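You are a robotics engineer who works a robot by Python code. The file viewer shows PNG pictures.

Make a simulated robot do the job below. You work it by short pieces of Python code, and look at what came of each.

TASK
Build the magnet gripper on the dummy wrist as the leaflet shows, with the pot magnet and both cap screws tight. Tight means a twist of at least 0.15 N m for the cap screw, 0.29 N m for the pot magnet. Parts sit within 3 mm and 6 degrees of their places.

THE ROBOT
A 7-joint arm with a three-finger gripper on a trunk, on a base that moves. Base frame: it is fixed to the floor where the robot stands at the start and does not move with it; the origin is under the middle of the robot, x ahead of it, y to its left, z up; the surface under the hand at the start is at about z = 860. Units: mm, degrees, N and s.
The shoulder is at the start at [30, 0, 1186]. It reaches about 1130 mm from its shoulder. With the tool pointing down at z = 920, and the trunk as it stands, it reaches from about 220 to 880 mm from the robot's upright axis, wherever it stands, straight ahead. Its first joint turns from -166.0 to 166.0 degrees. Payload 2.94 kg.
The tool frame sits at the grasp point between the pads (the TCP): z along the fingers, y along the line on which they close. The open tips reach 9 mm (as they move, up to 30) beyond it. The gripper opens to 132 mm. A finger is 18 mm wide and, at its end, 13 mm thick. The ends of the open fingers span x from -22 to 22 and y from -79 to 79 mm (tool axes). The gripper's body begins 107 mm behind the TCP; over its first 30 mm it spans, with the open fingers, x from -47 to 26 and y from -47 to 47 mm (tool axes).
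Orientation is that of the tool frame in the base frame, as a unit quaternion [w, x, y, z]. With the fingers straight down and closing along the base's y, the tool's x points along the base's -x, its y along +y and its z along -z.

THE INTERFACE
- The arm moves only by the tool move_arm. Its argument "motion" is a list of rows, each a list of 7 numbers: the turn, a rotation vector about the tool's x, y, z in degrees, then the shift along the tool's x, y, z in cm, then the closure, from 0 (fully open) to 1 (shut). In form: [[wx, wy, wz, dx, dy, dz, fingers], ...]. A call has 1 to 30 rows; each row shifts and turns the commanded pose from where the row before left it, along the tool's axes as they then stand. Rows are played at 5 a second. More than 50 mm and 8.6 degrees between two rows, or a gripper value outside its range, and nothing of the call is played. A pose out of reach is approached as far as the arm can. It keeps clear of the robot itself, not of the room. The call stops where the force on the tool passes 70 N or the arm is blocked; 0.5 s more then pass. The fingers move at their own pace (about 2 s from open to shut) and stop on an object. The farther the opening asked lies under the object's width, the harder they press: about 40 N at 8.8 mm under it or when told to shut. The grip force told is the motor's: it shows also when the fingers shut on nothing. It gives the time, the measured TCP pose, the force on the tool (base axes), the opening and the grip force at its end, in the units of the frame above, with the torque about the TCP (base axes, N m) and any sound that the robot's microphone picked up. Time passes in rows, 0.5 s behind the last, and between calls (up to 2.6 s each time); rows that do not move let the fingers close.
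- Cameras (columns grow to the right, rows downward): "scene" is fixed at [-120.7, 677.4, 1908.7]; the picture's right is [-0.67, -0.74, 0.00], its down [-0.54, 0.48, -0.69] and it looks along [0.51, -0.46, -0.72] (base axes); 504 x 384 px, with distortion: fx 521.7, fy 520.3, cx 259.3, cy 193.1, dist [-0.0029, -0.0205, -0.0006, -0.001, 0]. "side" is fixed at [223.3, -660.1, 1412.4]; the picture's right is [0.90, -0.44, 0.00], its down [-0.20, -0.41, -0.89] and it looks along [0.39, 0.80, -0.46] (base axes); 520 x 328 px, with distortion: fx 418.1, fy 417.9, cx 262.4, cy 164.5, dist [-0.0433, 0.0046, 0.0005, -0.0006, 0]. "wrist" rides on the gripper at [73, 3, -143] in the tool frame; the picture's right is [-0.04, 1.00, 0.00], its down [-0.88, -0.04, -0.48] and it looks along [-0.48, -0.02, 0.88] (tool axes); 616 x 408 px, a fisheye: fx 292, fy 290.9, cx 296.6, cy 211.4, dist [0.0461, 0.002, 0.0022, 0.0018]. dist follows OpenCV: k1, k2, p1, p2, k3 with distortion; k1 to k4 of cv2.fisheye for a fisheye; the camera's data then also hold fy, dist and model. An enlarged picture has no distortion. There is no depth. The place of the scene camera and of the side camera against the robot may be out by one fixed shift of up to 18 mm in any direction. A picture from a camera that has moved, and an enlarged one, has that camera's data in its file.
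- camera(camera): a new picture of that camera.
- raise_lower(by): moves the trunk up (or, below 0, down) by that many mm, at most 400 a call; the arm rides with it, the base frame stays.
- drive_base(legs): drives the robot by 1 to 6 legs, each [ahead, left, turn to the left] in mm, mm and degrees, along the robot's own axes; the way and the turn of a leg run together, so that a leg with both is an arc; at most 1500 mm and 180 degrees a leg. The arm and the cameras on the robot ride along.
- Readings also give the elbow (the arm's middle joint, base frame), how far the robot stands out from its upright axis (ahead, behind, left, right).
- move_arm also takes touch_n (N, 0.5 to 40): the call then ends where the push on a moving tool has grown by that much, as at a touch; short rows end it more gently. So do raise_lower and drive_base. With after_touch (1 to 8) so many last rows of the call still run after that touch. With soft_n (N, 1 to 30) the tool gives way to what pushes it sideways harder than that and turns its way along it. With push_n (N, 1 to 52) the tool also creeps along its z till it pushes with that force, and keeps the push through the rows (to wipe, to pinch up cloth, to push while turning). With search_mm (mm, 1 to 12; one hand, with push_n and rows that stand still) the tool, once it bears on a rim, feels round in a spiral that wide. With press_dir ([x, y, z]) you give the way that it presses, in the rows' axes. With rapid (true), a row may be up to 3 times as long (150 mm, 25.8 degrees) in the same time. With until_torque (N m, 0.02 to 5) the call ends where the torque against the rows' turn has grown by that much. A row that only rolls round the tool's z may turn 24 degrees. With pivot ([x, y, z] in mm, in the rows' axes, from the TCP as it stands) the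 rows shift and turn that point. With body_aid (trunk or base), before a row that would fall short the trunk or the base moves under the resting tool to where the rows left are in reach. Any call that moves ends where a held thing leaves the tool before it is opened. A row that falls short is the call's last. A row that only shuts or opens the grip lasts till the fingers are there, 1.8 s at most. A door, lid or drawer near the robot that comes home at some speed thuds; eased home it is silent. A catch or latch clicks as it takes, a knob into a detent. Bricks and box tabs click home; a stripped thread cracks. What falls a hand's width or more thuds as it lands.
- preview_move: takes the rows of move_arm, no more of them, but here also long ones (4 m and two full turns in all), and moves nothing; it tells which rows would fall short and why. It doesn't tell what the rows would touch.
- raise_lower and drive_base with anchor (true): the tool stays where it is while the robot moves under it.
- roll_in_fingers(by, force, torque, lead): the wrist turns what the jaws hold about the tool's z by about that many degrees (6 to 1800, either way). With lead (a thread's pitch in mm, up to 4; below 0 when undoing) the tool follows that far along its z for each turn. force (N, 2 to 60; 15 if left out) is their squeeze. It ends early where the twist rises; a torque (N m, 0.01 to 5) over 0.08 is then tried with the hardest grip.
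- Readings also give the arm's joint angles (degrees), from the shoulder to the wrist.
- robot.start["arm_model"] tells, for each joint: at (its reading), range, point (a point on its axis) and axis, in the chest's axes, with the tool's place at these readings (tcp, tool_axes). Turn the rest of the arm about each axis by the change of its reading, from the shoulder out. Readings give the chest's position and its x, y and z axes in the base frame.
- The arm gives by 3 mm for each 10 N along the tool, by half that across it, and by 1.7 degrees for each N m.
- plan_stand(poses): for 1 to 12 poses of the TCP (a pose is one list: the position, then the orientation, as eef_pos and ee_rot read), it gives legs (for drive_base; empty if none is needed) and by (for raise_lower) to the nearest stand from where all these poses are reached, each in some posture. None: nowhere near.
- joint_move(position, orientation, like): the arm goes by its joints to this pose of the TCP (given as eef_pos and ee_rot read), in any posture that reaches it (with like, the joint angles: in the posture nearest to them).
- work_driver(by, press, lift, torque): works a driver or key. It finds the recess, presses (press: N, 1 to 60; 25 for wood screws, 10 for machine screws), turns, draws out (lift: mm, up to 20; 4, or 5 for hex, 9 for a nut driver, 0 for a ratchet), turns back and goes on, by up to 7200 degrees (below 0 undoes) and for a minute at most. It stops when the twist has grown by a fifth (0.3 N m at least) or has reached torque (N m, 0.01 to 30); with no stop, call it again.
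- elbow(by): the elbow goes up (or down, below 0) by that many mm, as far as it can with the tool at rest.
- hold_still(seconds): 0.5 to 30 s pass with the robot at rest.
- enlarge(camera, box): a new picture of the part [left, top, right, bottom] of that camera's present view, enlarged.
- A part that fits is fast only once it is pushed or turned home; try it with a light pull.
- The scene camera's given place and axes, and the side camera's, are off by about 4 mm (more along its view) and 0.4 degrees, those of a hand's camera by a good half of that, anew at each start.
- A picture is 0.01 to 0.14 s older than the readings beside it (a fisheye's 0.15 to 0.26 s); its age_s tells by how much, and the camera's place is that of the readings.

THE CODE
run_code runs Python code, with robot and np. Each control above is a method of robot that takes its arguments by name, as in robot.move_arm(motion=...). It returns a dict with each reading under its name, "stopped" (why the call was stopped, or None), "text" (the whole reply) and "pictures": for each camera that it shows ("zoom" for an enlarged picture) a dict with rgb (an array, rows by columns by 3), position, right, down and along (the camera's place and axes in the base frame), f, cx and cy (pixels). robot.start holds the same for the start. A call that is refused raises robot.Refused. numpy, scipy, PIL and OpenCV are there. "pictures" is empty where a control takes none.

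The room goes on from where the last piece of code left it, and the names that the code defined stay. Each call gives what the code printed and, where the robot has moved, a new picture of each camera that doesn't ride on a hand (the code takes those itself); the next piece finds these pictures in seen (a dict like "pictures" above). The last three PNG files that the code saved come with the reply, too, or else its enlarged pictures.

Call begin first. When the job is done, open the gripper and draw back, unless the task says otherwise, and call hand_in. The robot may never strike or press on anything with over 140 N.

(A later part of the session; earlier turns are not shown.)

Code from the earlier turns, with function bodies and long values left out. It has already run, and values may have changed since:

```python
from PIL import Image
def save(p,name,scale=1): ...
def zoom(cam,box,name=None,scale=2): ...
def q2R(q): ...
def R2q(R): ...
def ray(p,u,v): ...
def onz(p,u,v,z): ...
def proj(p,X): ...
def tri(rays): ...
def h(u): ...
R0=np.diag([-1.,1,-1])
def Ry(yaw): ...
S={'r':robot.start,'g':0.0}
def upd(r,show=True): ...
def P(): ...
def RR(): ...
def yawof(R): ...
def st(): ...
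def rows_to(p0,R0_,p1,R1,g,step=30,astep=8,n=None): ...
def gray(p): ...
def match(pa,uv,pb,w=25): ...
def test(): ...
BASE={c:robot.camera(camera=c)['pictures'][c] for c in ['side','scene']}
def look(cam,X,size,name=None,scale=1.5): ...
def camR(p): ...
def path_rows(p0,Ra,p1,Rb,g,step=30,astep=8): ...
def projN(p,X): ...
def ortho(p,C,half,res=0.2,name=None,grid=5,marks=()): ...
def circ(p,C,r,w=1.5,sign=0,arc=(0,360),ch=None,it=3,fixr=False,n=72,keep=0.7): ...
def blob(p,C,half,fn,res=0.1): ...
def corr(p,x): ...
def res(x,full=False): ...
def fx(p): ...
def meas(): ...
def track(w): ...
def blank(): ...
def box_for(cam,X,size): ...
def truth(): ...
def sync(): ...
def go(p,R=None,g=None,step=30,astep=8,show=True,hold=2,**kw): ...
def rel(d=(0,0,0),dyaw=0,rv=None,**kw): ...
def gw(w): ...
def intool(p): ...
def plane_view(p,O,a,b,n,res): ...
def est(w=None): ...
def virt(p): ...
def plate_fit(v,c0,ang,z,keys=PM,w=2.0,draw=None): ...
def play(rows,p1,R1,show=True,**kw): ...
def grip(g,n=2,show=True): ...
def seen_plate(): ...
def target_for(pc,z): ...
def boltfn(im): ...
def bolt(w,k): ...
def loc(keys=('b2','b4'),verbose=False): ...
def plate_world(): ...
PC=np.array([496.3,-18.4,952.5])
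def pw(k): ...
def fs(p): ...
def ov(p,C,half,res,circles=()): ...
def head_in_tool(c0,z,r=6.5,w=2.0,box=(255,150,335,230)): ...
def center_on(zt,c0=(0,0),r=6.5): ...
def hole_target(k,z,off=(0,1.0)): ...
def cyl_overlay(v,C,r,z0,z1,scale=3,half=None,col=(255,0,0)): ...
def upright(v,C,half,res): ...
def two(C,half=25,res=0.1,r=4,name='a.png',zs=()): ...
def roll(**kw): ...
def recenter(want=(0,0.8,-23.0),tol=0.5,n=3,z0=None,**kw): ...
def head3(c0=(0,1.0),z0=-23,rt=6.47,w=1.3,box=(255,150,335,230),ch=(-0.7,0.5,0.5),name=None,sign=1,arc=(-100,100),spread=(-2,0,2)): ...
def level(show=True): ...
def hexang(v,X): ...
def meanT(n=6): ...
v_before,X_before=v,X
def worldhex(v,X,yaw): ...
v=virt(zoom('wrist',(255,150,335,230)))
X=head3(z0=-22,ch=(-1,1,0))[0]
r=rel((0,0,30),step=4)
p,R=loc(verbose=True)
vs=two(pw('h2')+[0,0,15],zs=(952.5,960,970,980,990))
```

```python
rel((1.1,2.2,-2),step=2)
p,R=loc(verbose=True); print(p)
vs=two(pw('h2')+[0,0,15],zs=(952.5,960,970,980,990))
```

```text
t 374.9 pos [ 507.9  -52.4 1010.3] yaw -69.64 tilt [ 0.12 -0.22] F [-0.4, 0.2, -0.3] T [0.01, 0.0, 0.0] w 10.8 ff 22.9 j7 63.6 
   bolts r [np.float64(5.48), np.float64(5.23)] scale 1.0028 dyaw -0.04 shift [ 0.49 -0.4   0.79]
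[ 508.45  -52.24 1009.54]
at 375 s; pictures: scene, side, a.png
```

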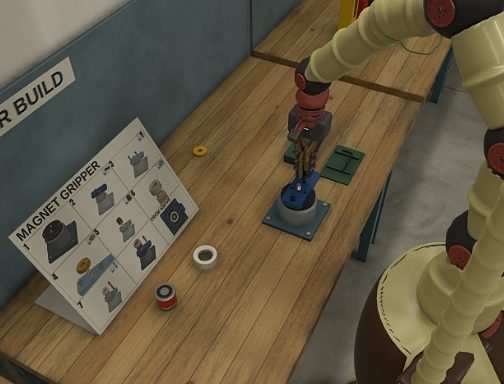

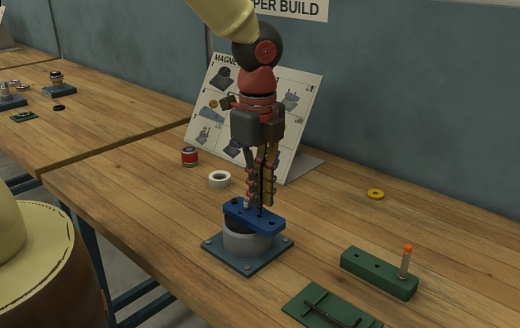

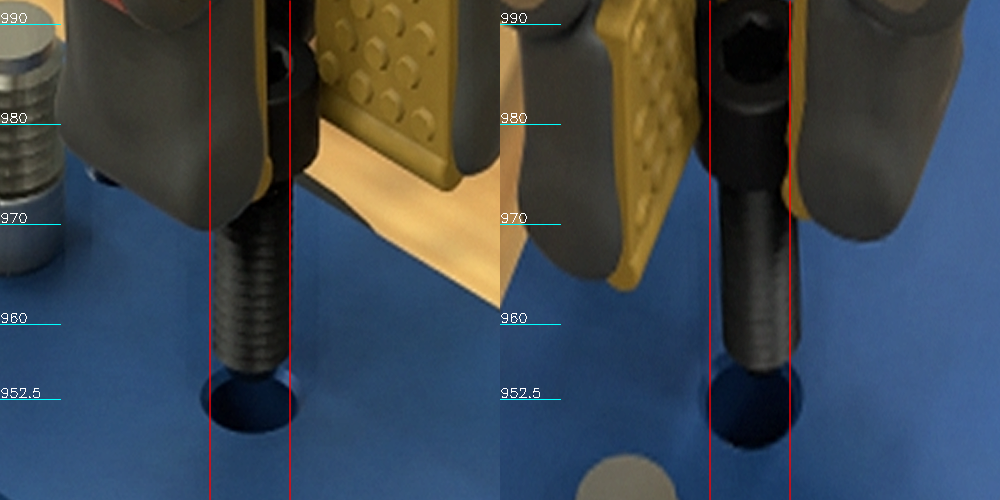

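```python
r=rel((0.1,1.0,-2),step=1,touch_n=4)
if not r['stopped']: r=rel((0,0,-23),step=1,touch_n=4)
r=upd(robot.hold_still(seconds=0.6)); print(r.get('mean force'))
p,R=loc(verbose=True); print(p)
vs=two(pw('h2')+[0,0,10],zs=(952.5,960,970,980))
```

```text
t 375.8 pos [ 508.2  -49.8 1007.6] yaw -69.64 tilt [ 0.06 -0.32] F [0.5, 0.6, 0.6] T [-0.03, 0.01, 0.02] w 10.8 ff 23.0 j7 63.9 
t 379.5 pos [507.5 -50.8 990.9] yaw -69.80 tilt [-0.29 -0.22] F [-0.6, -1.9, -2.7] T [-0.05, -0.04, 0.03] w 10.8 ff 22.7 j7 64.0 STOP: stopped in row 16: the force on the tool changed by as much as was asked; the commanded pose now lies on the row's line, as far along as the tool got
t 380.1 pos [507.9 -50.9 992.1] yaw -69.80 tilt [-0.07 -0.09] F [-2.1, -2.0, 0.2] T [-0.08, 0.02, 0.01] w 10.8 ff 22.9 j7 63.5 
[-0.93, -1.13, -0.22]
   bolts r [np.float64(5.51), np.float64(5.24)] scale 0.9988 dyaw 0.00 shift [ 0.13 -1.05 -0.32]
[508.1  -51.71 990.49]
at 380 s; pictures: scene, side, a.png
```

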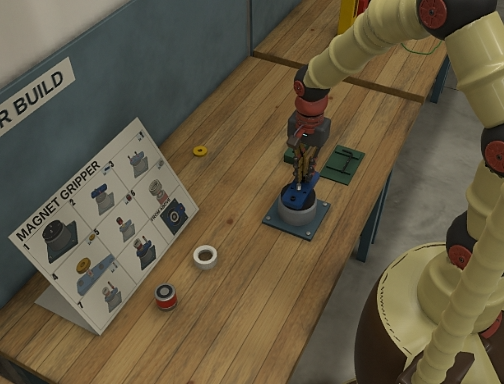

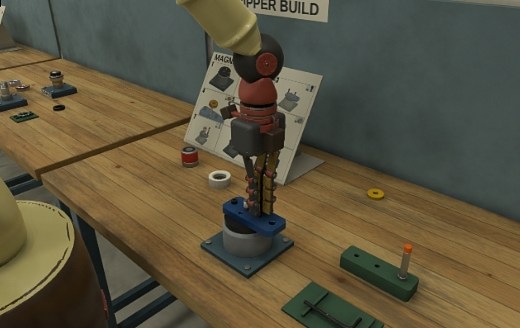

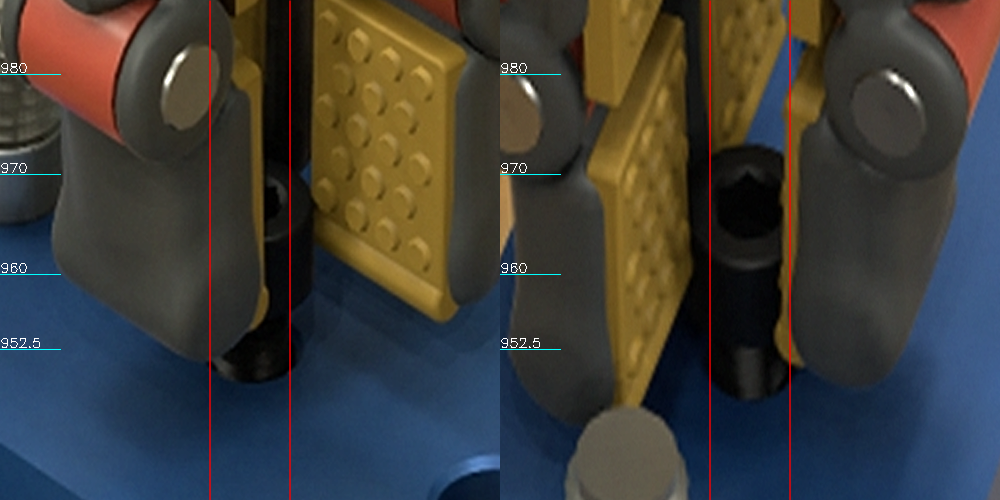

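```python
grip(gw(21),3)
S['p']=est()[0]; S['R']=est()[1]
go(S['p'],-110,astep=6)
recenter(want=(0,0.9,-23))
print(loc(('b4','b3'),True)[0])
go(S['p'],-65)
r=roll(by=180,force=15,lead=1.25,torque=0.25)
print(head3(name='b.png')[:2])
vs=two(pw('h2')+[0,0,10],zs=(952.5,960,970,980))
```

```text
t 381.2 pos [509.4 -51.2 991.7] yaw -69.80 tilt [-0.23 -0.12] F [0.1, 0.0, -0.2] T [0.01, 0.0, 0.03] w 20.6 ff 0.0 j7 63.6 
t 383.1 pos [508.7 -49.8 992. ] yaw -110.11 tilt [0.12 0.23] F [-0.1, 0.8, 1.0] T [0.0, -0.03, -0.02] w 20.6 ff 0.1 j7 103.6 
   head [  0.01  -0.2  -25.37] q 0.015
   head [  0.24   0.7  -22.37] q 0.016
   bolts r [np.float64(5.41), np.float64(5.33)] scale 0.9986 dyaw 0.02 shift [ 0.73 -0.79 -0.37]
[508.57 -50.35 988.44]
t 385.5 pos [507.8 -51.1 990.7] yaw -64.68 tilt [ 0.19 -0.12] F [0.3, -0.1, 0.1] T [-0.04, 0.03, -0.03] w 20.6 ff 0.1 j7 58.7 
t 401.8 pos [508.5 -52.  989.6] yaw -64.78 tilt [ 0.67 -0.02] F [0.1, -0.2, 0.2] T [-0.01, 0.02, -0.01] w 17.7 ff 0.0 j7 58.1 
  >> ['mean force: [-0.69, 0.06, 0.23]', 'fingers rolled: 180.0', 'strokes: 3']
(array([ -0.34,   0.86, -23.  ]), 0.014331512367871113)
at 402 s; pictures: scene, side, b.png, a.png
```

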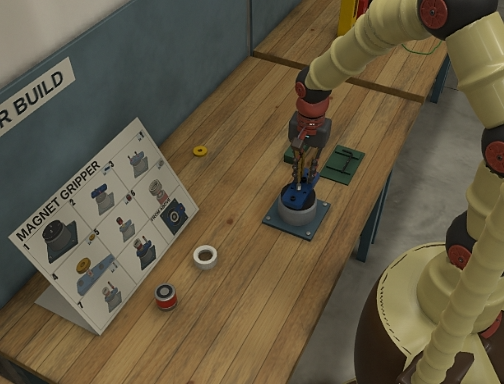

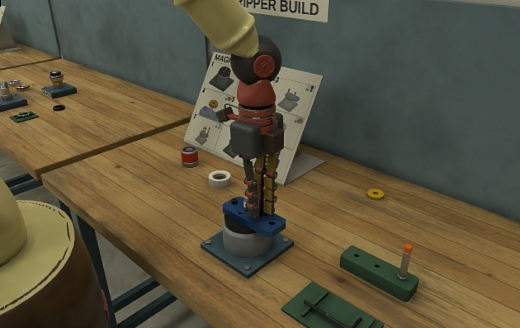

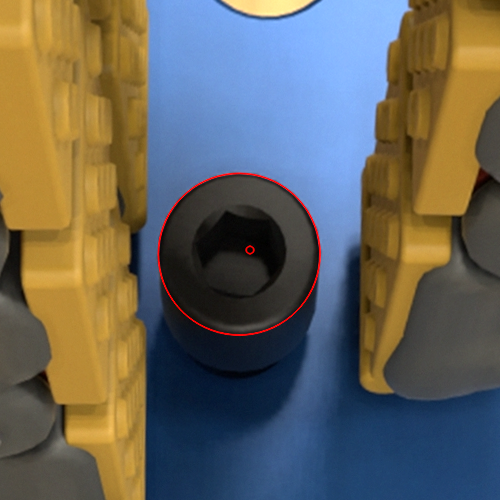

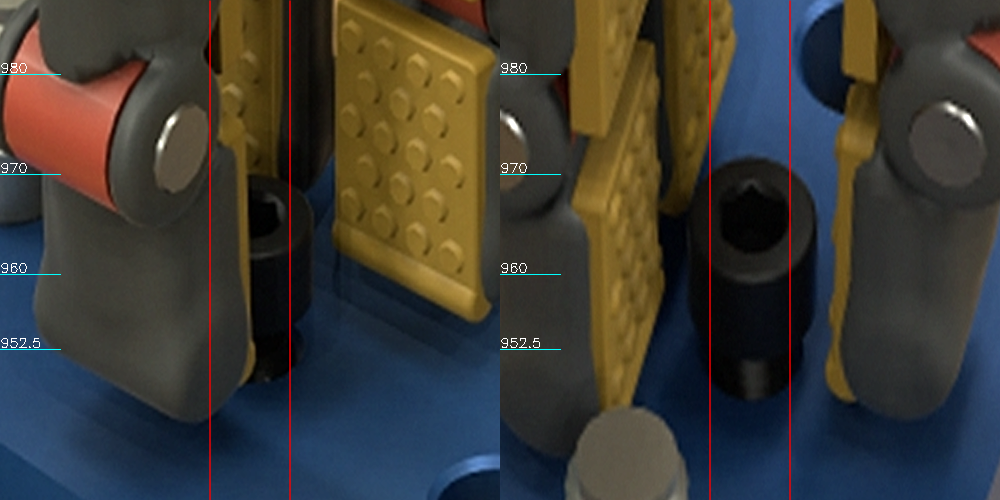

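```python
def screw_z(keys=('b4','b2')):
    X=head3()[0]; p,R=loc(keys); return X,(p+R@R0.T@X)
for k in range(6):
    r=roll(by=176,force=15,lead=1.25,torque=0.25)
    if r['stopped']: break
    S['R']=est()[1]; S['g']=gw(21)
    go(S['p'],-110,show=False)
    X,W=screw_z(('b4','b3')); print('   head tool',X,'world',W)
    if np.hypot(X[0],X[1]-0.9)>0.9 or abs(X[2]+23.2)>0.9: recenter(want=(0,0.9,-23.2),n=2)
    go(S['p'],-65,show=False)
vs=two(pw('h2')+[0,0,10],zs=(952.5,960,970,980))
```

```text
t 417.2 pos [507.4 -49.2 988.6] yaw -120.77 tilt [ 0.43 -0.29] F [0.2, 0.6, -1.0] T [0.01, 0.01, -0.05] w 17.7 ff 0.1 j7 115.0 
  >> ['mean force: [-0.02, 0.14, -0.25]', 'fingers rolled: 176.0', 'strokes: 3']
   head tool [  0.33   0.8  -23.21] world [508.62 -50.48 965.13]
t 435.0 pos [508.  -50.2 989.3] yaw -121.08 tilt [-0.06  0.1 ] F [-0.3, 1.0, 0.6] T [0.05, 0.04, 0.0] w 15.4 ff 0.1 j7 114.7 
  >> ['mean force: [-0.6, 0.15, -0.49]', 'fingers rolled: 176.0', 'strokes: 3']
   head tool [ -0.8    1.56 -23.79] world [509.01 -50.76 964.32]
   head [ -0.8    1.56 -23.78] q 0.015
   head [ -0.45   0.15 -23.39] q 0.015
t 454.2 pos [509.5 -51.  988. ] yaw -120.92 tilt [-0.14 -0.21] F [0.8, 0.1, -0.5] T [0.01, 0.02, -0.02] w 18.4 ff 0.1 j7 115.1 
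  >> ['mean force: [-0.77, 0.36, -0.5]', 'fingers rolled: 176.0', 'strokes: 3']
   head tool [ -0.81   0.55 -22.46] world [508.87 -51.06 963.52]
t 472.8 pos [509.5 -49.6 988.5] yaw -121.08 tilt [0.2  0.11] F [-0.4, 0.8, 0.0] T [-0.01, 0.0, 0.01] w 15.1 ff 0.1 j7 114.6 
  >> ['mean force: [-0.41, 0.19, -0.17]', 'fingers rolled: 176.0', 'strokes: 3']
   head tool [  0.27   0.43 -23.46] world [509.16 -51.07 963.29]
t 491.0 pos [508.8 -50.3 986.9] yaw -121.08 tilt [-0.06  0.1 ] F [0.0, 0.2, -0.1] T [-0.01, -0.03, -0.01] w 18.2 ff 0.1 j7 114.7 
  >> ['mean force: [-0.58, 0.38, -0.39]', 'fingers rolled: 176.0', 'strokes: 3']
   head tool [ -0.22   1.07 -23.91] world [509.01 -51.16 962.54]
t 509.2 pos [507.8 -50.3 986.9] yaw -120.92 tilt [0.44 0.38] F [-0.3, 0.2, 0.1] T [0.01, 0.05, 0.03] w 15.7 ff 0.0 j7 113.9 
  >> ['mean force: [0.26, 0.0, -0.23]', 'fingers rolled: 176.0', 'strokes: 3']
   head tool [ -0.39   1.56 -22.98] world [509.09 -50.78 962.29]
at 512 s; pictures: scene, side, a.png
```

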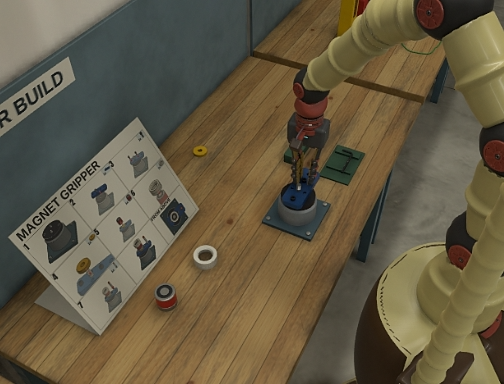

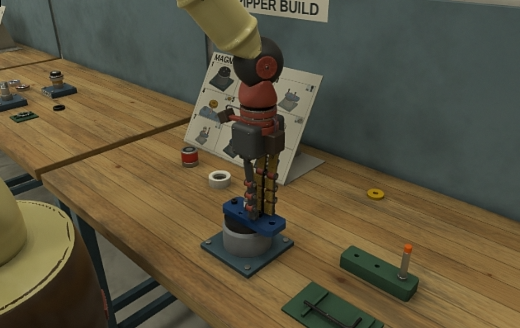

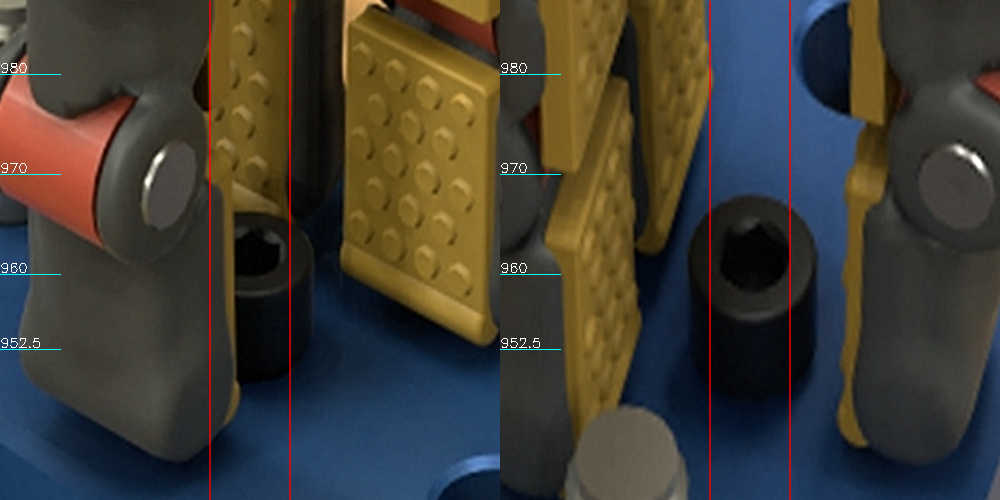

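```python
for k in range(6):
    r=roll(by=176,force=15,lead=1.25,torque=0.25)
    if r['stopped']: break
    S['R']=est()[1]; S['g']=gw(21)
    go(S['p'],-110,show=False)
    X,W=screw_z(('b4','b3')); print('   head tool',X,'world',W)
    if np.hypot(X[0],X[1]-0.9)>0.9 or abs(X[2]+23.2)>0.7: recenter(want=(0,0.9,-23.2),n=2)
    go(S['p'],-65,show=False)
print(head3(name='b.png')[:2])
vs=two(pw('h2')+[0,0,10],zs=(952.5,960,970,980))
```

```text
t 528.4 pos [509.2 -50.2 985.7] yaw -121.33 tilt [-0.46 -0.12] F [0.3, -0.4, -0.2] T [-0.01, 0.02, -0.02] w 15.4 ff 0.1 j7 115.3 
  >> ['mean force: [-0.32, 0.26, -0.15]', 'fingers rolled: 176.0', 'strokes: 3']
   head tool [ -0.61  -0.12 -23.74] world [508.78 -50.94 960.65]
   head [ -0.61  -0.12 -23.74] q 0.016
   head [ -0.39   0.74 -22.58] q 0.016
t 547.1 pos [507.4 -51.  986.5] yaw -121.08 tilt [ 0.21 -0.14] F [0.4, -0.9, 0.6] T [0.04, 0.03, 0.01] w 18.5 ff 0.2 j7 115.0 
  >> ['mean force: [-0.21, 0.2, -0.48]', 'fingers rolled: 176.0', 'strokes: 3']
   head tool [  0.51   1.1  -22.9 ] world [508.9  -50.84 960.45]
t 565.8 pos [509.5 -50.  984.3] yaw -120.77 tilt [0.2  0.11] F [0.0, 0.5, -0.1] T [-0.01, -0.03, 0.01] w 18.6 ff 0.0 j7 114.1 
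  >> ['mean force: [-0.16, 0.06, 0.5]', 'fingers rolled: 176.0', 'strokes: 3']
   head tool [ -0.21   0.53 -23.84] world [508.85 -51.03 959.63]
t 583.3 pos [508.4 -50.  984.1] yaw -59.33 tilt [-0.48 -0.38] F [-0.6, -0.1, -0.5] T [0.01, -0.01, 0.02] w 15.9 ff 0.1 j7 53.9 STOP: the twist at the wrist rose to the torque asked for
  >> ['mean force: [0.74, -0.71, -0.44]', 'fingers rolled: 53.0', 'strokes: 2', 'stopped: the twist at the wrist rose to the torque asked for']
(array([ -0.02,   0.66, -23.83]), 0.01477362856806419)
at 583 s; pictures: scene, side, b.png, a.png
```

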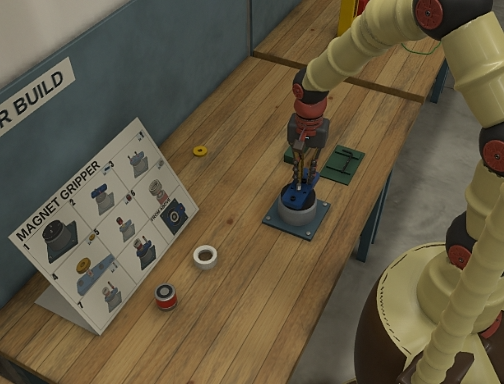

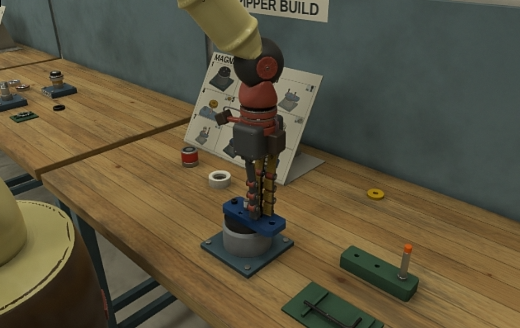

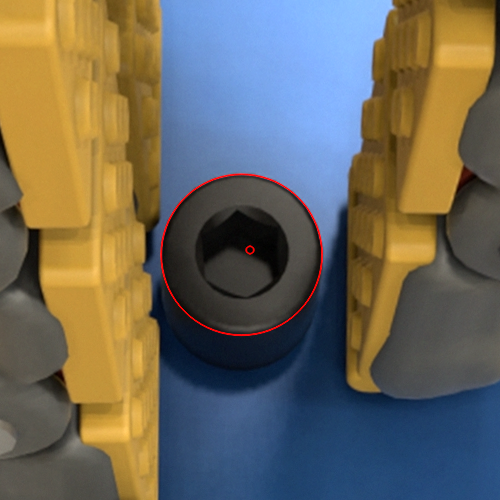

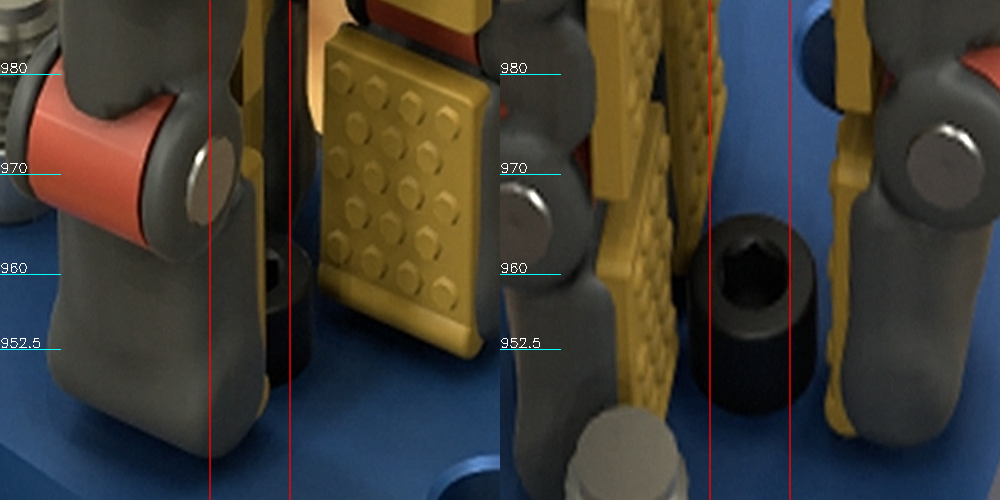

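```python
def torque_test(yaw,tq=0.22,name='a.png'):
    S['R']=est()[1]; S['g']=gw(21)
    go(S['p'],yaw,show=False)
    recenter(want=(0,1.0,-23.0),n=3)
    X,q,v=head3(); ims=[worldhex(v,X,yawof(est()[1]))]
    grip(gw(14),2,False); grip(1.0,4)
    for i in range(2):
        r=rel(dyaw=-24,astep=2,until_torque=tq)
    grip(gw(21),3); S['p']=est()[0]
    X,q,v=head3(); ims.append(worldhex(v,X,yawof(est()[1]))); print(X)
    Image.fromarray(np.hstack(ims)).save(name)
torque_test(-90)
```

```text
head [ -0.43   0.36 -23.78] q 0.016
   head [ -0.69   1.14 -23.44] q 0.016
   head [  0.37   0.98 -22.33] q 0.016
t 588.8 pos [507.  -51.  983.3] yaw -90.00 tilt [-0.16  0.16] F [-2.0, 0.1, -0.2] T [-0.03, -0.05, 0.04] w 11.5 ff 39.9 j7 83.5 
t 592.9 pos [507.4 -50.4 984.2] yaw -113.83 tilt [ 0.16 -0.03] F [0.5, -1.1, 1.2] T [-0.09, -0.1, 0.2] w 9.1 ff 40.7 j7 107.7 
t 597.3 pos [507.8 -49.9 984.5] yaw -133.59 tilt [-0.05  0.11] F [-0.7, 1.3, 3.0] T [0.11, -0.07, 0.07] w 9.9 ff 39.5 j7 127.4 STOP: stopped in row 12: the torque grew by the amount asked; the commanded pose is now the measured one
t 598.5 pos [509.  -50.3 984.1] yaw -133.59 tilt [-0.05  0.11] F [-0.2, 0.6, -0.2] T [0.02, 0.0, 0.01] w 20.8 ff 0.1 j7 127.4 
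[ -0.14   0.45 -22.79]
at 599 s; pictures: scene, side, a.png
```

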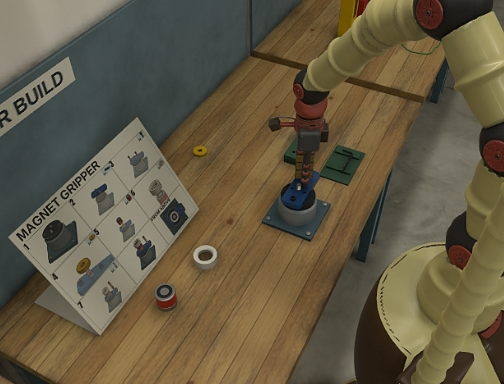

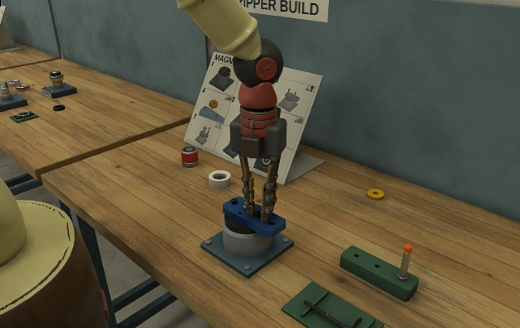

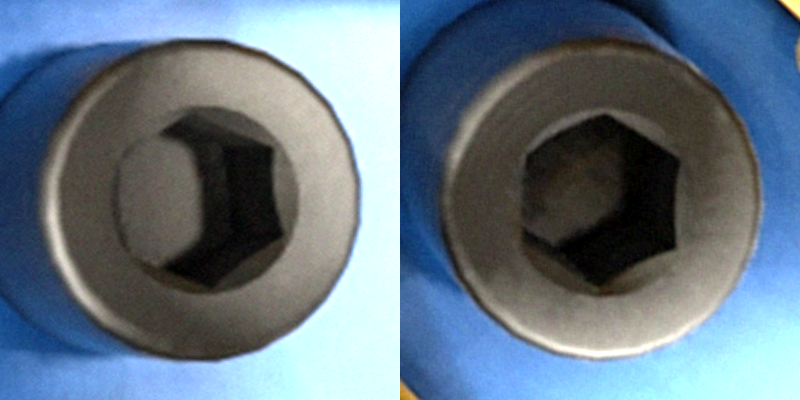

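```python
def snug(yaw,n=7,da=8,name='a.png'):
    S['R']=est()[1]; S['g']=gw(21)
    go(S['p'],yaw,show=False)
    recenter(want=(0,1.0,-23.3),n=3)
    X,q,v=head3(); ims=[worldhex(v,X,yawof(est()[1]))]
    grip(gw(14),2,False); grip(1.0,4)
    for i in range(n):
        r=rel(dyaw=-da,astep=4,hold=0,show=False); print('   yaw %.1f'%yawof(RR()),'T',r['torque'],'F',r['force'],'w',r['grip_width'],r['finger_force'])
    grip(gw(21),3); S['p']=est()[0]; S['R']=est()[1]
    go(S['p'],yaw,show=False)
    X,q,v=head3(); ims.append(worldhex(v,X,yawof(est()[1]))); print(X)
    Image.fromarray(np.hstack(ims)).save(name)
snug(-85)
```

```text
head [ -0.33   0.11 -23.58] q 0.015
   head [  0.12   0.43 -23.02] q 0.016
   head [  0.53   1.84 -23.09] q 0.016
t 605.5 pos [507.6 -50.5 984. ] yaw -84.73 tilt [-0.01  0.32] F [0.6, -0.5, 0.4] T [0.04, 0.03, -0.03] w 10.8 ff 40.0 j7 78.1 
   yaw -92.7 T [0.0, 0.03, 0.14] F [1.5, -1.7, 0.6] w 10.8 39.7
   yaw -100.7 T [-0.03, 0.05, 0.11] F [0.1, 0.3, 2.4] w 10.8 40.1
   yaw -108.7 T [0.01, 0.08, 0.01] F [-1.1, 0.2, 2.0] w 10.0 39.8
   yaw -116.8 T [-0.02, 0.02, 0.05] F [0.6, -0.7, 1.9] w 9.5 39.8
   yaw -124.5 T [0.05, 0.01, 0.19] F [1.9, -0.7, 1.1] w 9.1 40.1
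   yaw -132.1 T [0.01, -0.05, 0.32] F [3.0, 1.1, 1.3] w 9.5 40.0
   yaw -140.1 T [0.0, -0.02, 0.32] F [4.3, 0.3, 0.6] w 10.5 40.0
t 612.8 pos [508.7 -50.  985. ] yaw -140.01 tilt [ 0.15 -0.07] F [-0.7, -1.3, -0.6] T [0.0, -0.01, 0.0] w 21.3 ff 0.1 j7 133.9 
[ -0.83   0.51 -24.5 ]
at 615 s; pictures: scene, side, a.png
```

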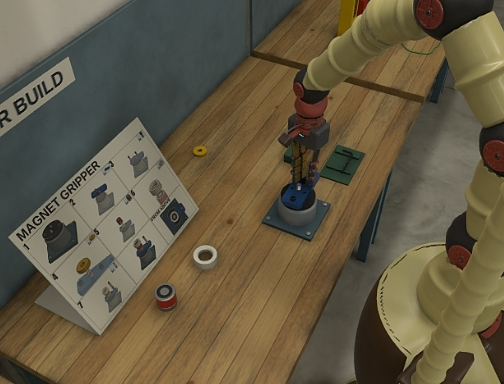

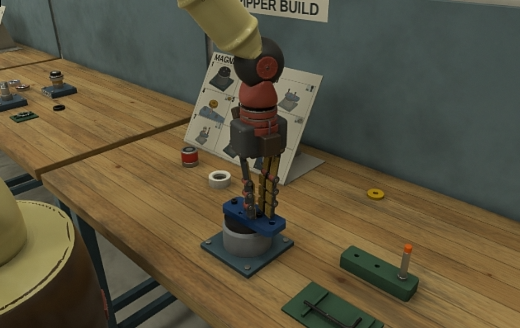

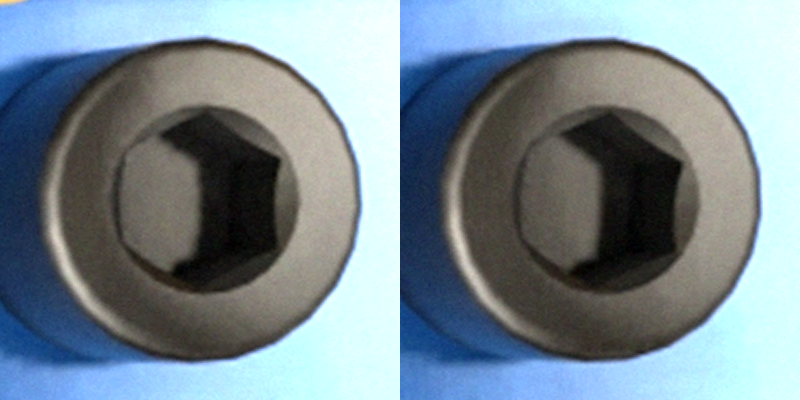

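```python
rel((0,0,35),step=8)
p,R=loc(verbose=True)
t=pw('h1').copy(); t[2]=1020
go(S['p']+(t-p),-20,step=10)
p,R=loc(('b1','b2'),verbose=True)
t=hole_target('h1',995); rel(t-p,step=5)
print(head3(z0=-35)[:2]); recenter(want=(0,1,-34),n=2)
rel((0,0,-9),step=3)
snug(10,n=9)
```

```text
t 616.2 pos [ 508.   -51.  1018.4] yaw -85.79 tilt [-0.49 -0.02] F [-0.2, 0.2, -0.5] T [0.03, 0.0, 0.0] w 21.3 ff 0.1 j7 79.4 
   bolts r [np.float64(5.53), np.float64(5.04)] scale 1.0006 dyaw -0.08 shift [-1.31 -0.06  0.17]
t 618.7 pos [ 483.6   16.2 1021.1] yaw -20.73 tilt [-0.11  0.02] F [0.7, 0.0, 0.2] T [0.0, 0.01, -0.02] w 21.3 ff 0.1 j7 22.5 
   bolts r [np.float64(5.43), np.float64(5.47)] scale 1.0017 dyaw -0.23 shift [ 0.07 -0.14  0.51]
t 620.3 pos [483.8  12.5 993.8] yaw -20.87 tilt [-0.11  0.02] F [-0.2, -0.9, 0.8] T [0.02, -0.01, 0.03] w 21.3 ff 0.2 j7 22.4 
(array([ -0.89,   0.26, -33.52]), 0.016111219383883046)
   head [ -0.77   0.26 -33.81] q 0.016
   head [ -0.36   1.92 -33.5 ] q 0.015
t 622.8 pos [484.5  13.6 985.4] yaw -20.87 tilt [-0.11  0.02] F [-0.1, 0.6, 0.2] T [-0.03, 0.0, 0.01] w 21.3 ff 0.1 j7 22.4 
   head [ -0.62  -0.12 -24.73] q 0.019
   head [  0.49  -0.06 -24.06] q 0.018
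   head [  0.21   1.89 -21.39] q 0.020
t 629.1 pos [483.9  14.5 985. ] yaw 9.98 tilt [ 0.02 -0.23] F [1.3, 2.4, -0.3] T [0.02, -0.05, -0.01] w 11.3 ff 40.0 j7 -8.3 
   yaw 2.4 T [-0.04, -0.07, 0.15] F [1.6, -1.9, -0.5] w 10.7 39.8
   yaw -6.0 T [-0.02, 0.04, 0.08] F [1.6, 1.4, -3.1] w 10.7 39.6
   yaw -13.9 T [0.07, -0.02, -0.16] F [0.5, 1.3, -0.5] w 10.6 39.8
   yaw -22.1 T [0.0, 0.01, 0.04] F [-2.7, 2.3, -3.4] w 9.8 39.3
   yaw -29.9 T [0.08, 0.01, 0.15] F [-1.0, 4.4, -2.5] w 9.1 39.5
   yaw -37.4 T [0.04, 0.02, 0.3] F [-2.4, 3.5, 0.3] w 9.1 39.7
   yaw -45.3 T [0.11, 0.09, 0.29] F [-4.8, 5.6, 0.4] w 9.1 39.3
   yaw -53.1 T [0.09, 0.18, 0.3] F [-4.2, 6.0, 0.0] w 9.5 40.1
   yaw -61.0 T [0.12, 0.12, 0.39] F [-4.0, 7.1, 0.7] w 10.2 39.8
t 639.2 pos [483.5  15.1 985.2] yaw -61.75 tilt [-0.06 -0.1 ] F [0.8, -0.2, 0.8] T [-0.03, 0.0, 0.0] w 20.7 ff 0.1 j7 63.3 
[ -0.01   2.49 -24.37]
at 642 s; pictures: scene, side, a.png
```

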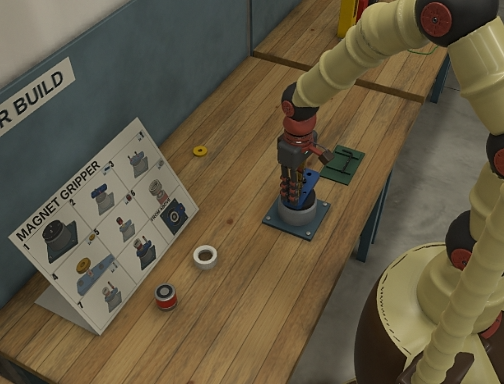

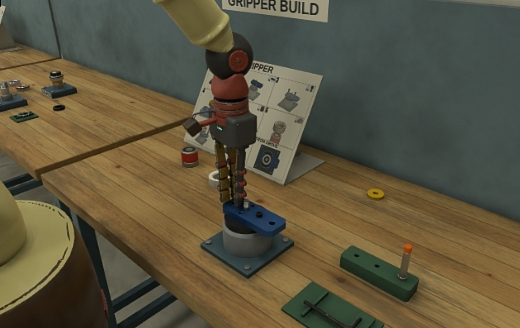

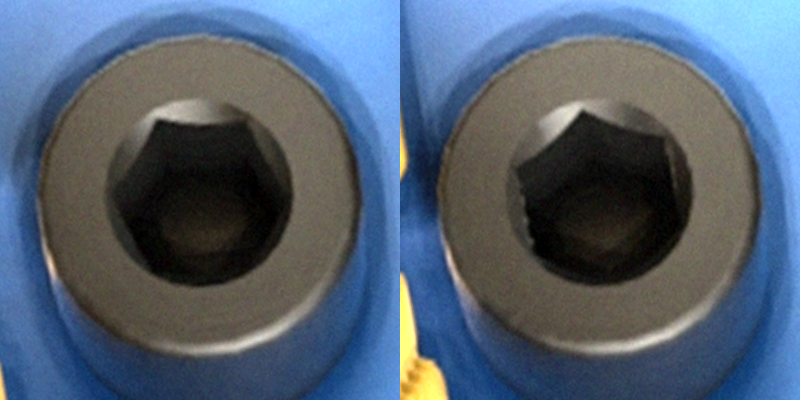

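```python
rel((0,0,50),step=10)
S['R']=est()[1]
w0=robot.start['pictures'].get('wrist') if 'wrist' in robot.start['pictures'] else None
print('table back edge',[onz(BASE['side'],u,v,860) for u,v in[(400,171),(450,188),(360,158)]])
print(robot.plan_stand(poses=[[866,19,888,*R2q(Ry(10))],[866,19,960,*R2q(Ry(10))]])['text'])
go([700,10,1020],10,g=gw(55),step=25)
go([850,19,960],10,step=15)
print(est()[0])
v=fx(look('wrist',[866,19,868],120,'a.png',1.2))
```

```text
t 643.3 pos [ 483.6   11.1 1035.1] yaw 9.87 tilt [-0.01  0.11] F [0.1, 0.5, 0.1] T [-0.02, 0.0, -0.01] w 20.7 ff 0.1 j7 -9.0 
table back edge [array([1020.3 ,   96.32,  860.  ]), array([1073.42,  -34.11,  860.  ]), array([969.73, 211.81, 860.  ])]
legs: [[225.0, 0.0, 0.0]]
by: 200.0
t 645.8 pos [ 700.1    8.3 1019.4] yaw 9.87 tilt [ 0.01 -0.11] F [-1.0, -0.2, 0.3] T [-0.01, 0.0, 0.0] w 54.9 ff 0.1 j7 -9.0 
t 648.5 pos [850.2  17.3 960.4] yaw 9.87 tilt [ 0.01 -0.11] F [0.1, 0.6, 0.9] T [0.02, -0.02, -0.02] w 54.9 ff 0.1 j7 -8.7 
[849.65  16.87 960.24]
at 649 s; pictures: scene, side, a.png
```

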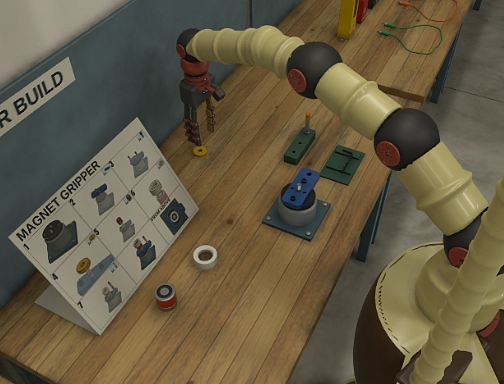

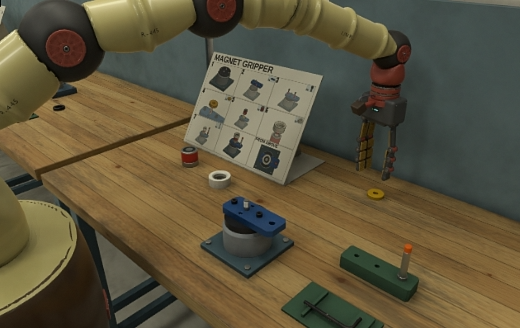

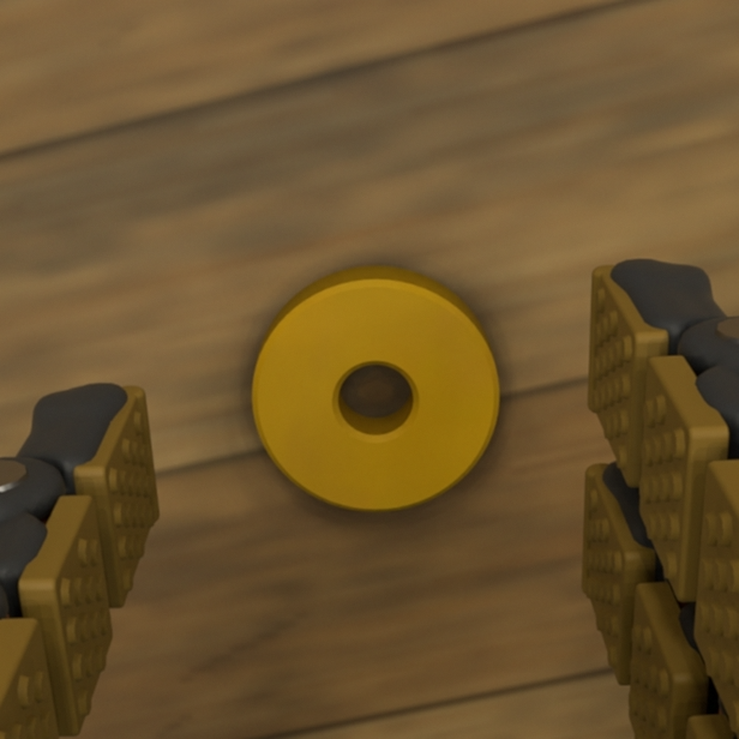

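```python
o=circ(v,[866,19,867.5],19.5,2.5,sign=-1,arc=(-100,100),ch=[1,0.5,-1.5]); print(o)
o2=circ(v,o[0],6.2,1.0,sign=1,ch=[1,0.5,-1.5]); print(o2)
WA=o[0]
for z in(915,888,880):
    rows=rows_to(S['p'],S['R'],np.array([WA[0],WA[1],z]),Ry(10),S['g'],step=10)
    print(z,robot.preview_move(motion=rows)['text'])
print(S['r']['joint angles'],S['r']['elbow'],S['r']['trunk travel left (down, up)']); blank()
```

```text
(array([866.9 ,  19.46, 867.5 ]), 21.203150390994676, 0.04478621336626176, 72)
(array([867.11,  19.49, 867.5 ]), 6.443545242407549, 0.032938126132143086, 72)
915 every row is in reach
888 every row is in reach
880 every row is in reach
[-1.1, 57.7, 11.4, 42.3, -0.1, 68.3, -8.7] [439.5, 8.1, 1347.3] [-250.0, 290.0]
at 649 s; pictures: scene, side
```

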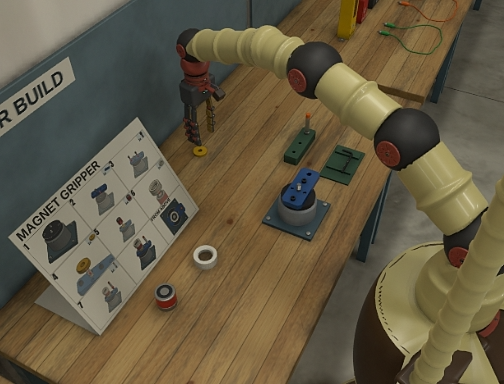

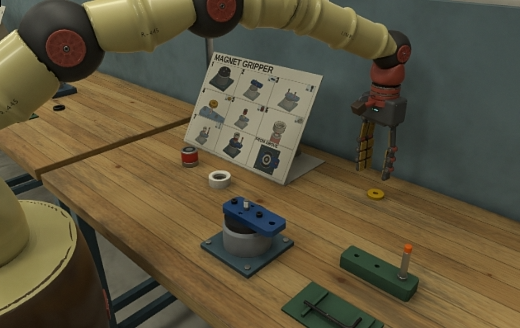

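```python
go([867,20.5,905],10,g=gw(54),step=8); level()
WK=dict(rt=21.1,box=(235,130,360,250),ch=(1,0.5,-1.5),sign=-1,arc=(-70,70))
def washer(z0,name=None,c0=(0,0)):
    v=virt(zoom('wrist',(235,130,360,250)))
    o=circ(v,[c0[0],c0[1],z0],6.4,2.5,sign=1,ch=[1,0.5,-1.5]); o=circ(v,o[0],o[1],0.8,sign=1,ch=[1,0.5,-1.5])
    o2=circ(v,o[0],21.1,1.5,sign=-1,arc=(-70,70),ch=[1,0.5,-1.5])
    if name: Image.fromarray(ov(v,[0,0,z0],32,0.1,[(o[0],o[1]),(o2[0],o2[1]),([0,0,z0],0.3)])).save(name)
    return o,o2
e=est(); a,b=washer(867.5-e[0][2],'a.png'); print(e[0],a,b)
```

```text
t 650.7 pos [867.7  19.2 905.4] yaw 9.87 tilt [-0.23 -0.02] F [-0.6, 0.1, 0.8] T [-0.02, 0.01, -0.01] w 53.7 ff 0.1 j7 -8.7 
t 652.1 pos [868.1  19.3 905.6] yaw 9.87 tilt [-0.11 -0.01] F [-0.4, -0.2, 0.4] T [0.03, 0.04, 0.0] w 53.7 ff 0.1 j7 -8.7 
[868.11  19.07 904.8 ] (array([  0.14,   1.92, -37.3 ]), 6.415100039744705, 0.01612161552366409, 72) (array([ -0.13,   1.9 , -37.3 ]), 21.236497062607587, 0.03851147874361338, 72)
at 652 s; pictures: scene, side, a.png
```

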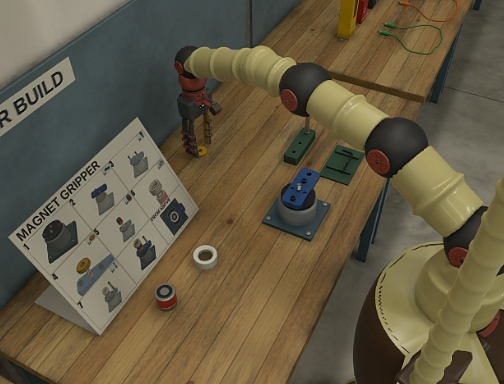

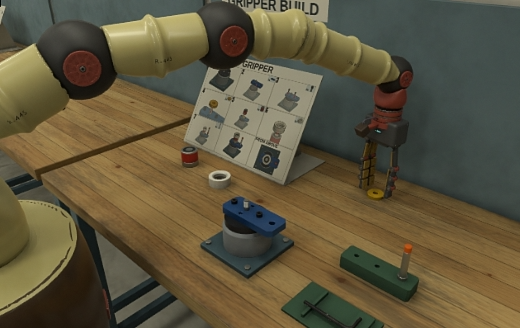

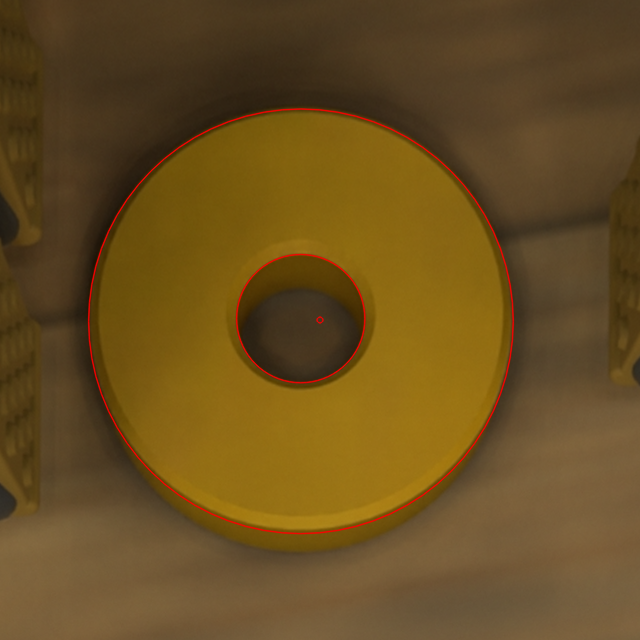

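```python
rel(S['R']@R0.T@np.array([0,1.7,-6]),g=gw(50),step=3)
r=rel((0,0,-14),step=1,touch_n=2.5); e=est(); S['p']=e[0]
print(washer(867.5-e[0][2]))
rel((0,0,0.4))
grip(gw(44),2); r=grip(gw(36),3); print(r.get('mean force'))
zt=867.5-est()[0][2]; print(washer(zt))
r=rel((0,0,6),step=2); print(r.get('mean force'),washer(zt))
r=rel((0,0,20),step=4); print(r.get('mean force'),washer(zt,'a.png'))
look('side',S['p']+[0,0,-20],80,'b.png',1.3);
```

```text
t 653.7 pos [868.2  19.1 898.5] yaw 9.76 tilt [-0.09 -0.24] F [-0.7, 0.1, 0.0] T [0.04, 0.02, 0.03] w 50.3 ff 0.1 j7 -8.5 
t 656.4 pos [867.4  18.6 890.1] yaw 9.76 tilt [-0.1  -0.12] F [-0.1, -0.1, 0.6] T [0.03, -0.02, -0.02] w 50.3 ff 0.0 j7 -8.5 STOP: stopped in row 11: the force on the tool changed by as much as was asked; the commanded pose now lies on the row's line, as far along as the tool got
((array([  0.79,   0.56, -22.09]), 6.3925983144137986, 0.015664888103083197, 72), (array([  1.07,   0.23, -22.09]), 20.555072111950423, 0.018127103809284506, 72))
t 657.1 pos [867.4  18.5 890.1] yaw 9.76 tilt [-0.1  -0.12] F [0.1, -0.4, -0.2] T [-0.01, 0.0, 0.03] w 50.3 ff 0.8 j7 -8.5 
t 658.1 pos [866.5  17.8 889.1] yaw 9.87 tilt [-0.01  0.11] F [-0.8, 0.3, 0.6] T [0.01, 0.0, -0.02] w 43.9 ff 0.0 j7 -8.7 
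t 659.5 pos [866.5  18.  889.1] yaw 9.76 tilt [-0.22 -0.13] F [-0.8, 1.0, -0.7] T [0.02, 0.01, 0.02] w 40.6 ff 16.7 j7 -8.6 
[-0.02, -0.11, 0.46]
((array([  1.51,  -0.08, -22.11]), 6.39088254571128, 0.01647915470296013, 72), (array([  1.75,  -0.44, -22.11]), 20.56297336532831, 0.021445397787914544, 72))
t 660.6 pos [869.2  18.8 896.9] yaw 9.76 tilt [-0.22 -0.13] F [0.7, 0.8, -0.1] T [-0.02, 0.0, 0.01] w 40.6 ff 17.3 j7 -8.6 
[-0.17, 0.51, -0.43] ((array([ -0.63,  -0.36, -22.11]), 4.821529717228219, 0.14776925339874314, 57), (array([  1.8 ,  -0.43, -22.11]), 20.532967546048788, 0.015782919013023644, 72))
t 662.1 pos [867.1  20.  915.1] yaw 9.76 tilt [-0.22 -0.13] F [-0.2, -0.1, 0.3] T [0.0, -0.03, -0.02] w 40.6 ff 16.7 j7 -8.5 
[0.13, 0.11, -0.29] ((array([ -0.64,  -0.07, -22.11]), 4.902696375840599, 0.11545982151549383, 56), (array([  1.77,  -0.43, -22.11]), 20.53007951378487, 0.023620943850582776, 72))
at 662 s; pictures: scene, side, a.png, b.png
```

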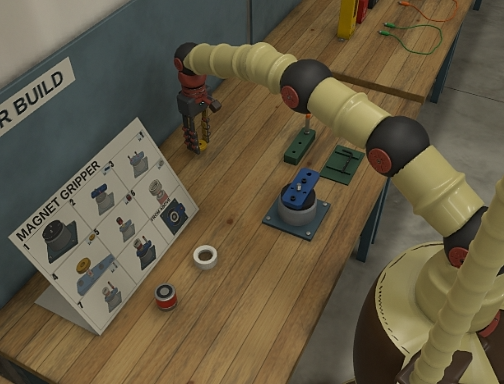

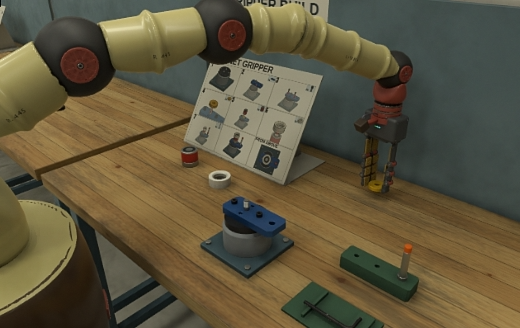

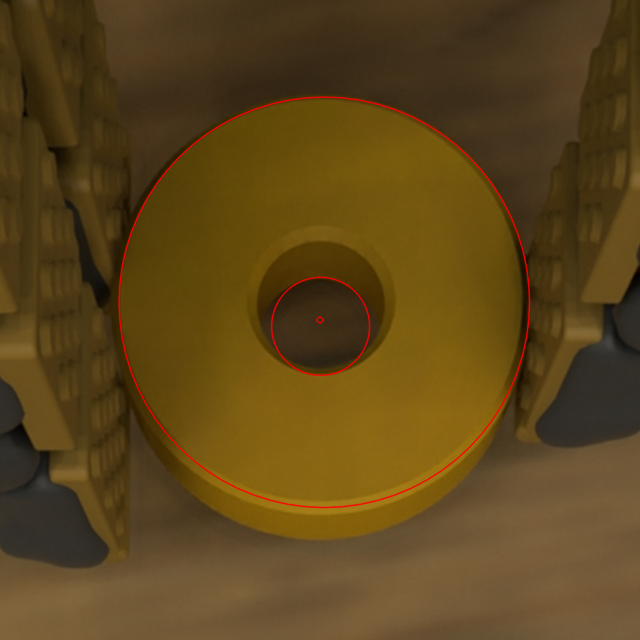

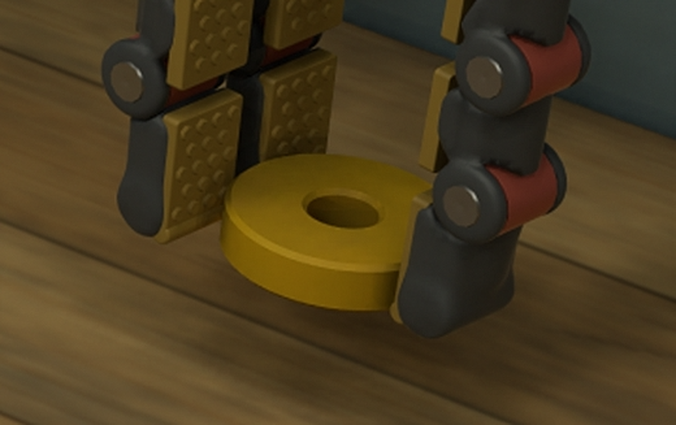

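```python
go([830,15,1000],10,step=8)
go([700,0,1040],-20,step=10,astep=4)
S['R0']=S['R']
t=np.array([496.6,-18.3,1040])-Ry(-69.75)@R0.T@np.array([1.3,-0.2,0])
r=go(t,-69.75,step=10,astep=4); assert r['grip_width']>39
p,R=loc(verbose=True); t[2]=1010
rel(t-p,step=5); level()
p,R=loc(verbose=True); print(p,t,np.degrees(R[:2,2]))
vs=two(PC+[0,0,22],half=32,res=0.125,r=21,zs=(952.5,960,970,980,990)); print([n for v,n in vs])
print(washer(-22.1,'b.png',c0=(1.5,0))[1])
```

```text
t 665.0 pos [830.3  15.4 999.3] yaw 9.76 tilt [-0.22 -0.13] F [0.5, 0.0, -0.5] T [0.01, -0.01, 0.01] w 40.6 ff 16.8 j7 -8.8 
t 668.5 pos [ 698.2    0.6 1039.7] yaw -19.81 tilt [-0.09  0.13] F [-0.4, -0.7, 0.5] T [-0.01, 0.03, -0.02] w 40.6 ff 16.9 j7 19.5 
t 674.1 pos [ 495.2  -16.1 1039.6] yaw -69.64 tilt [ 0.12 -0.22] F [0.1, -0.1, -0.6] T [0.03, 0.0, -0.03] w 40.6 ff 17.2 j7 67.7 
   bolts r [np.float64(5.51), np.float64(5.43)] scale 0.9975 dyaw 0.04 shift [ 0.46  0.9  -0.78]
t 675.8 pos [ 497.4  -17.2 1010.8] yaw -69.64 tilt [ 0.12 -0.22] F [0.0, 0.1, -0.1] T [0.0, 0.0, -0.01] w 40.6 ff 17.2 j7 67.8 
t 676.5 pos [ 497.   -16.6 1012. ] yaw -69.64 tilt [0.07 0.51] F [-0.2, 0.5, 0.0] T [-0.03, 0.01, 0.04] w 40.6 ff 17.0 j7 66.6 
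   bolts r [np.float64(5.54), np.float64(5.48)] scale 0.9910 dyaw 0.11 shift [-0.05 -0.52 -2.55]
[ 496.89  -18.16 1009.26] [ 496.34  -17.01 1010.  ] [0.1  0.44]
[array([ 0.92, -0.4 ,  0.  ]), array([-0.74, -0.67,  0.  ])]
(array([  1.59,  -0.11, -22.1 ]), 20.866469406167447, 0.01701810612955512, 69)
at 677 s; pictures: scene, side, a.png, b.png
```

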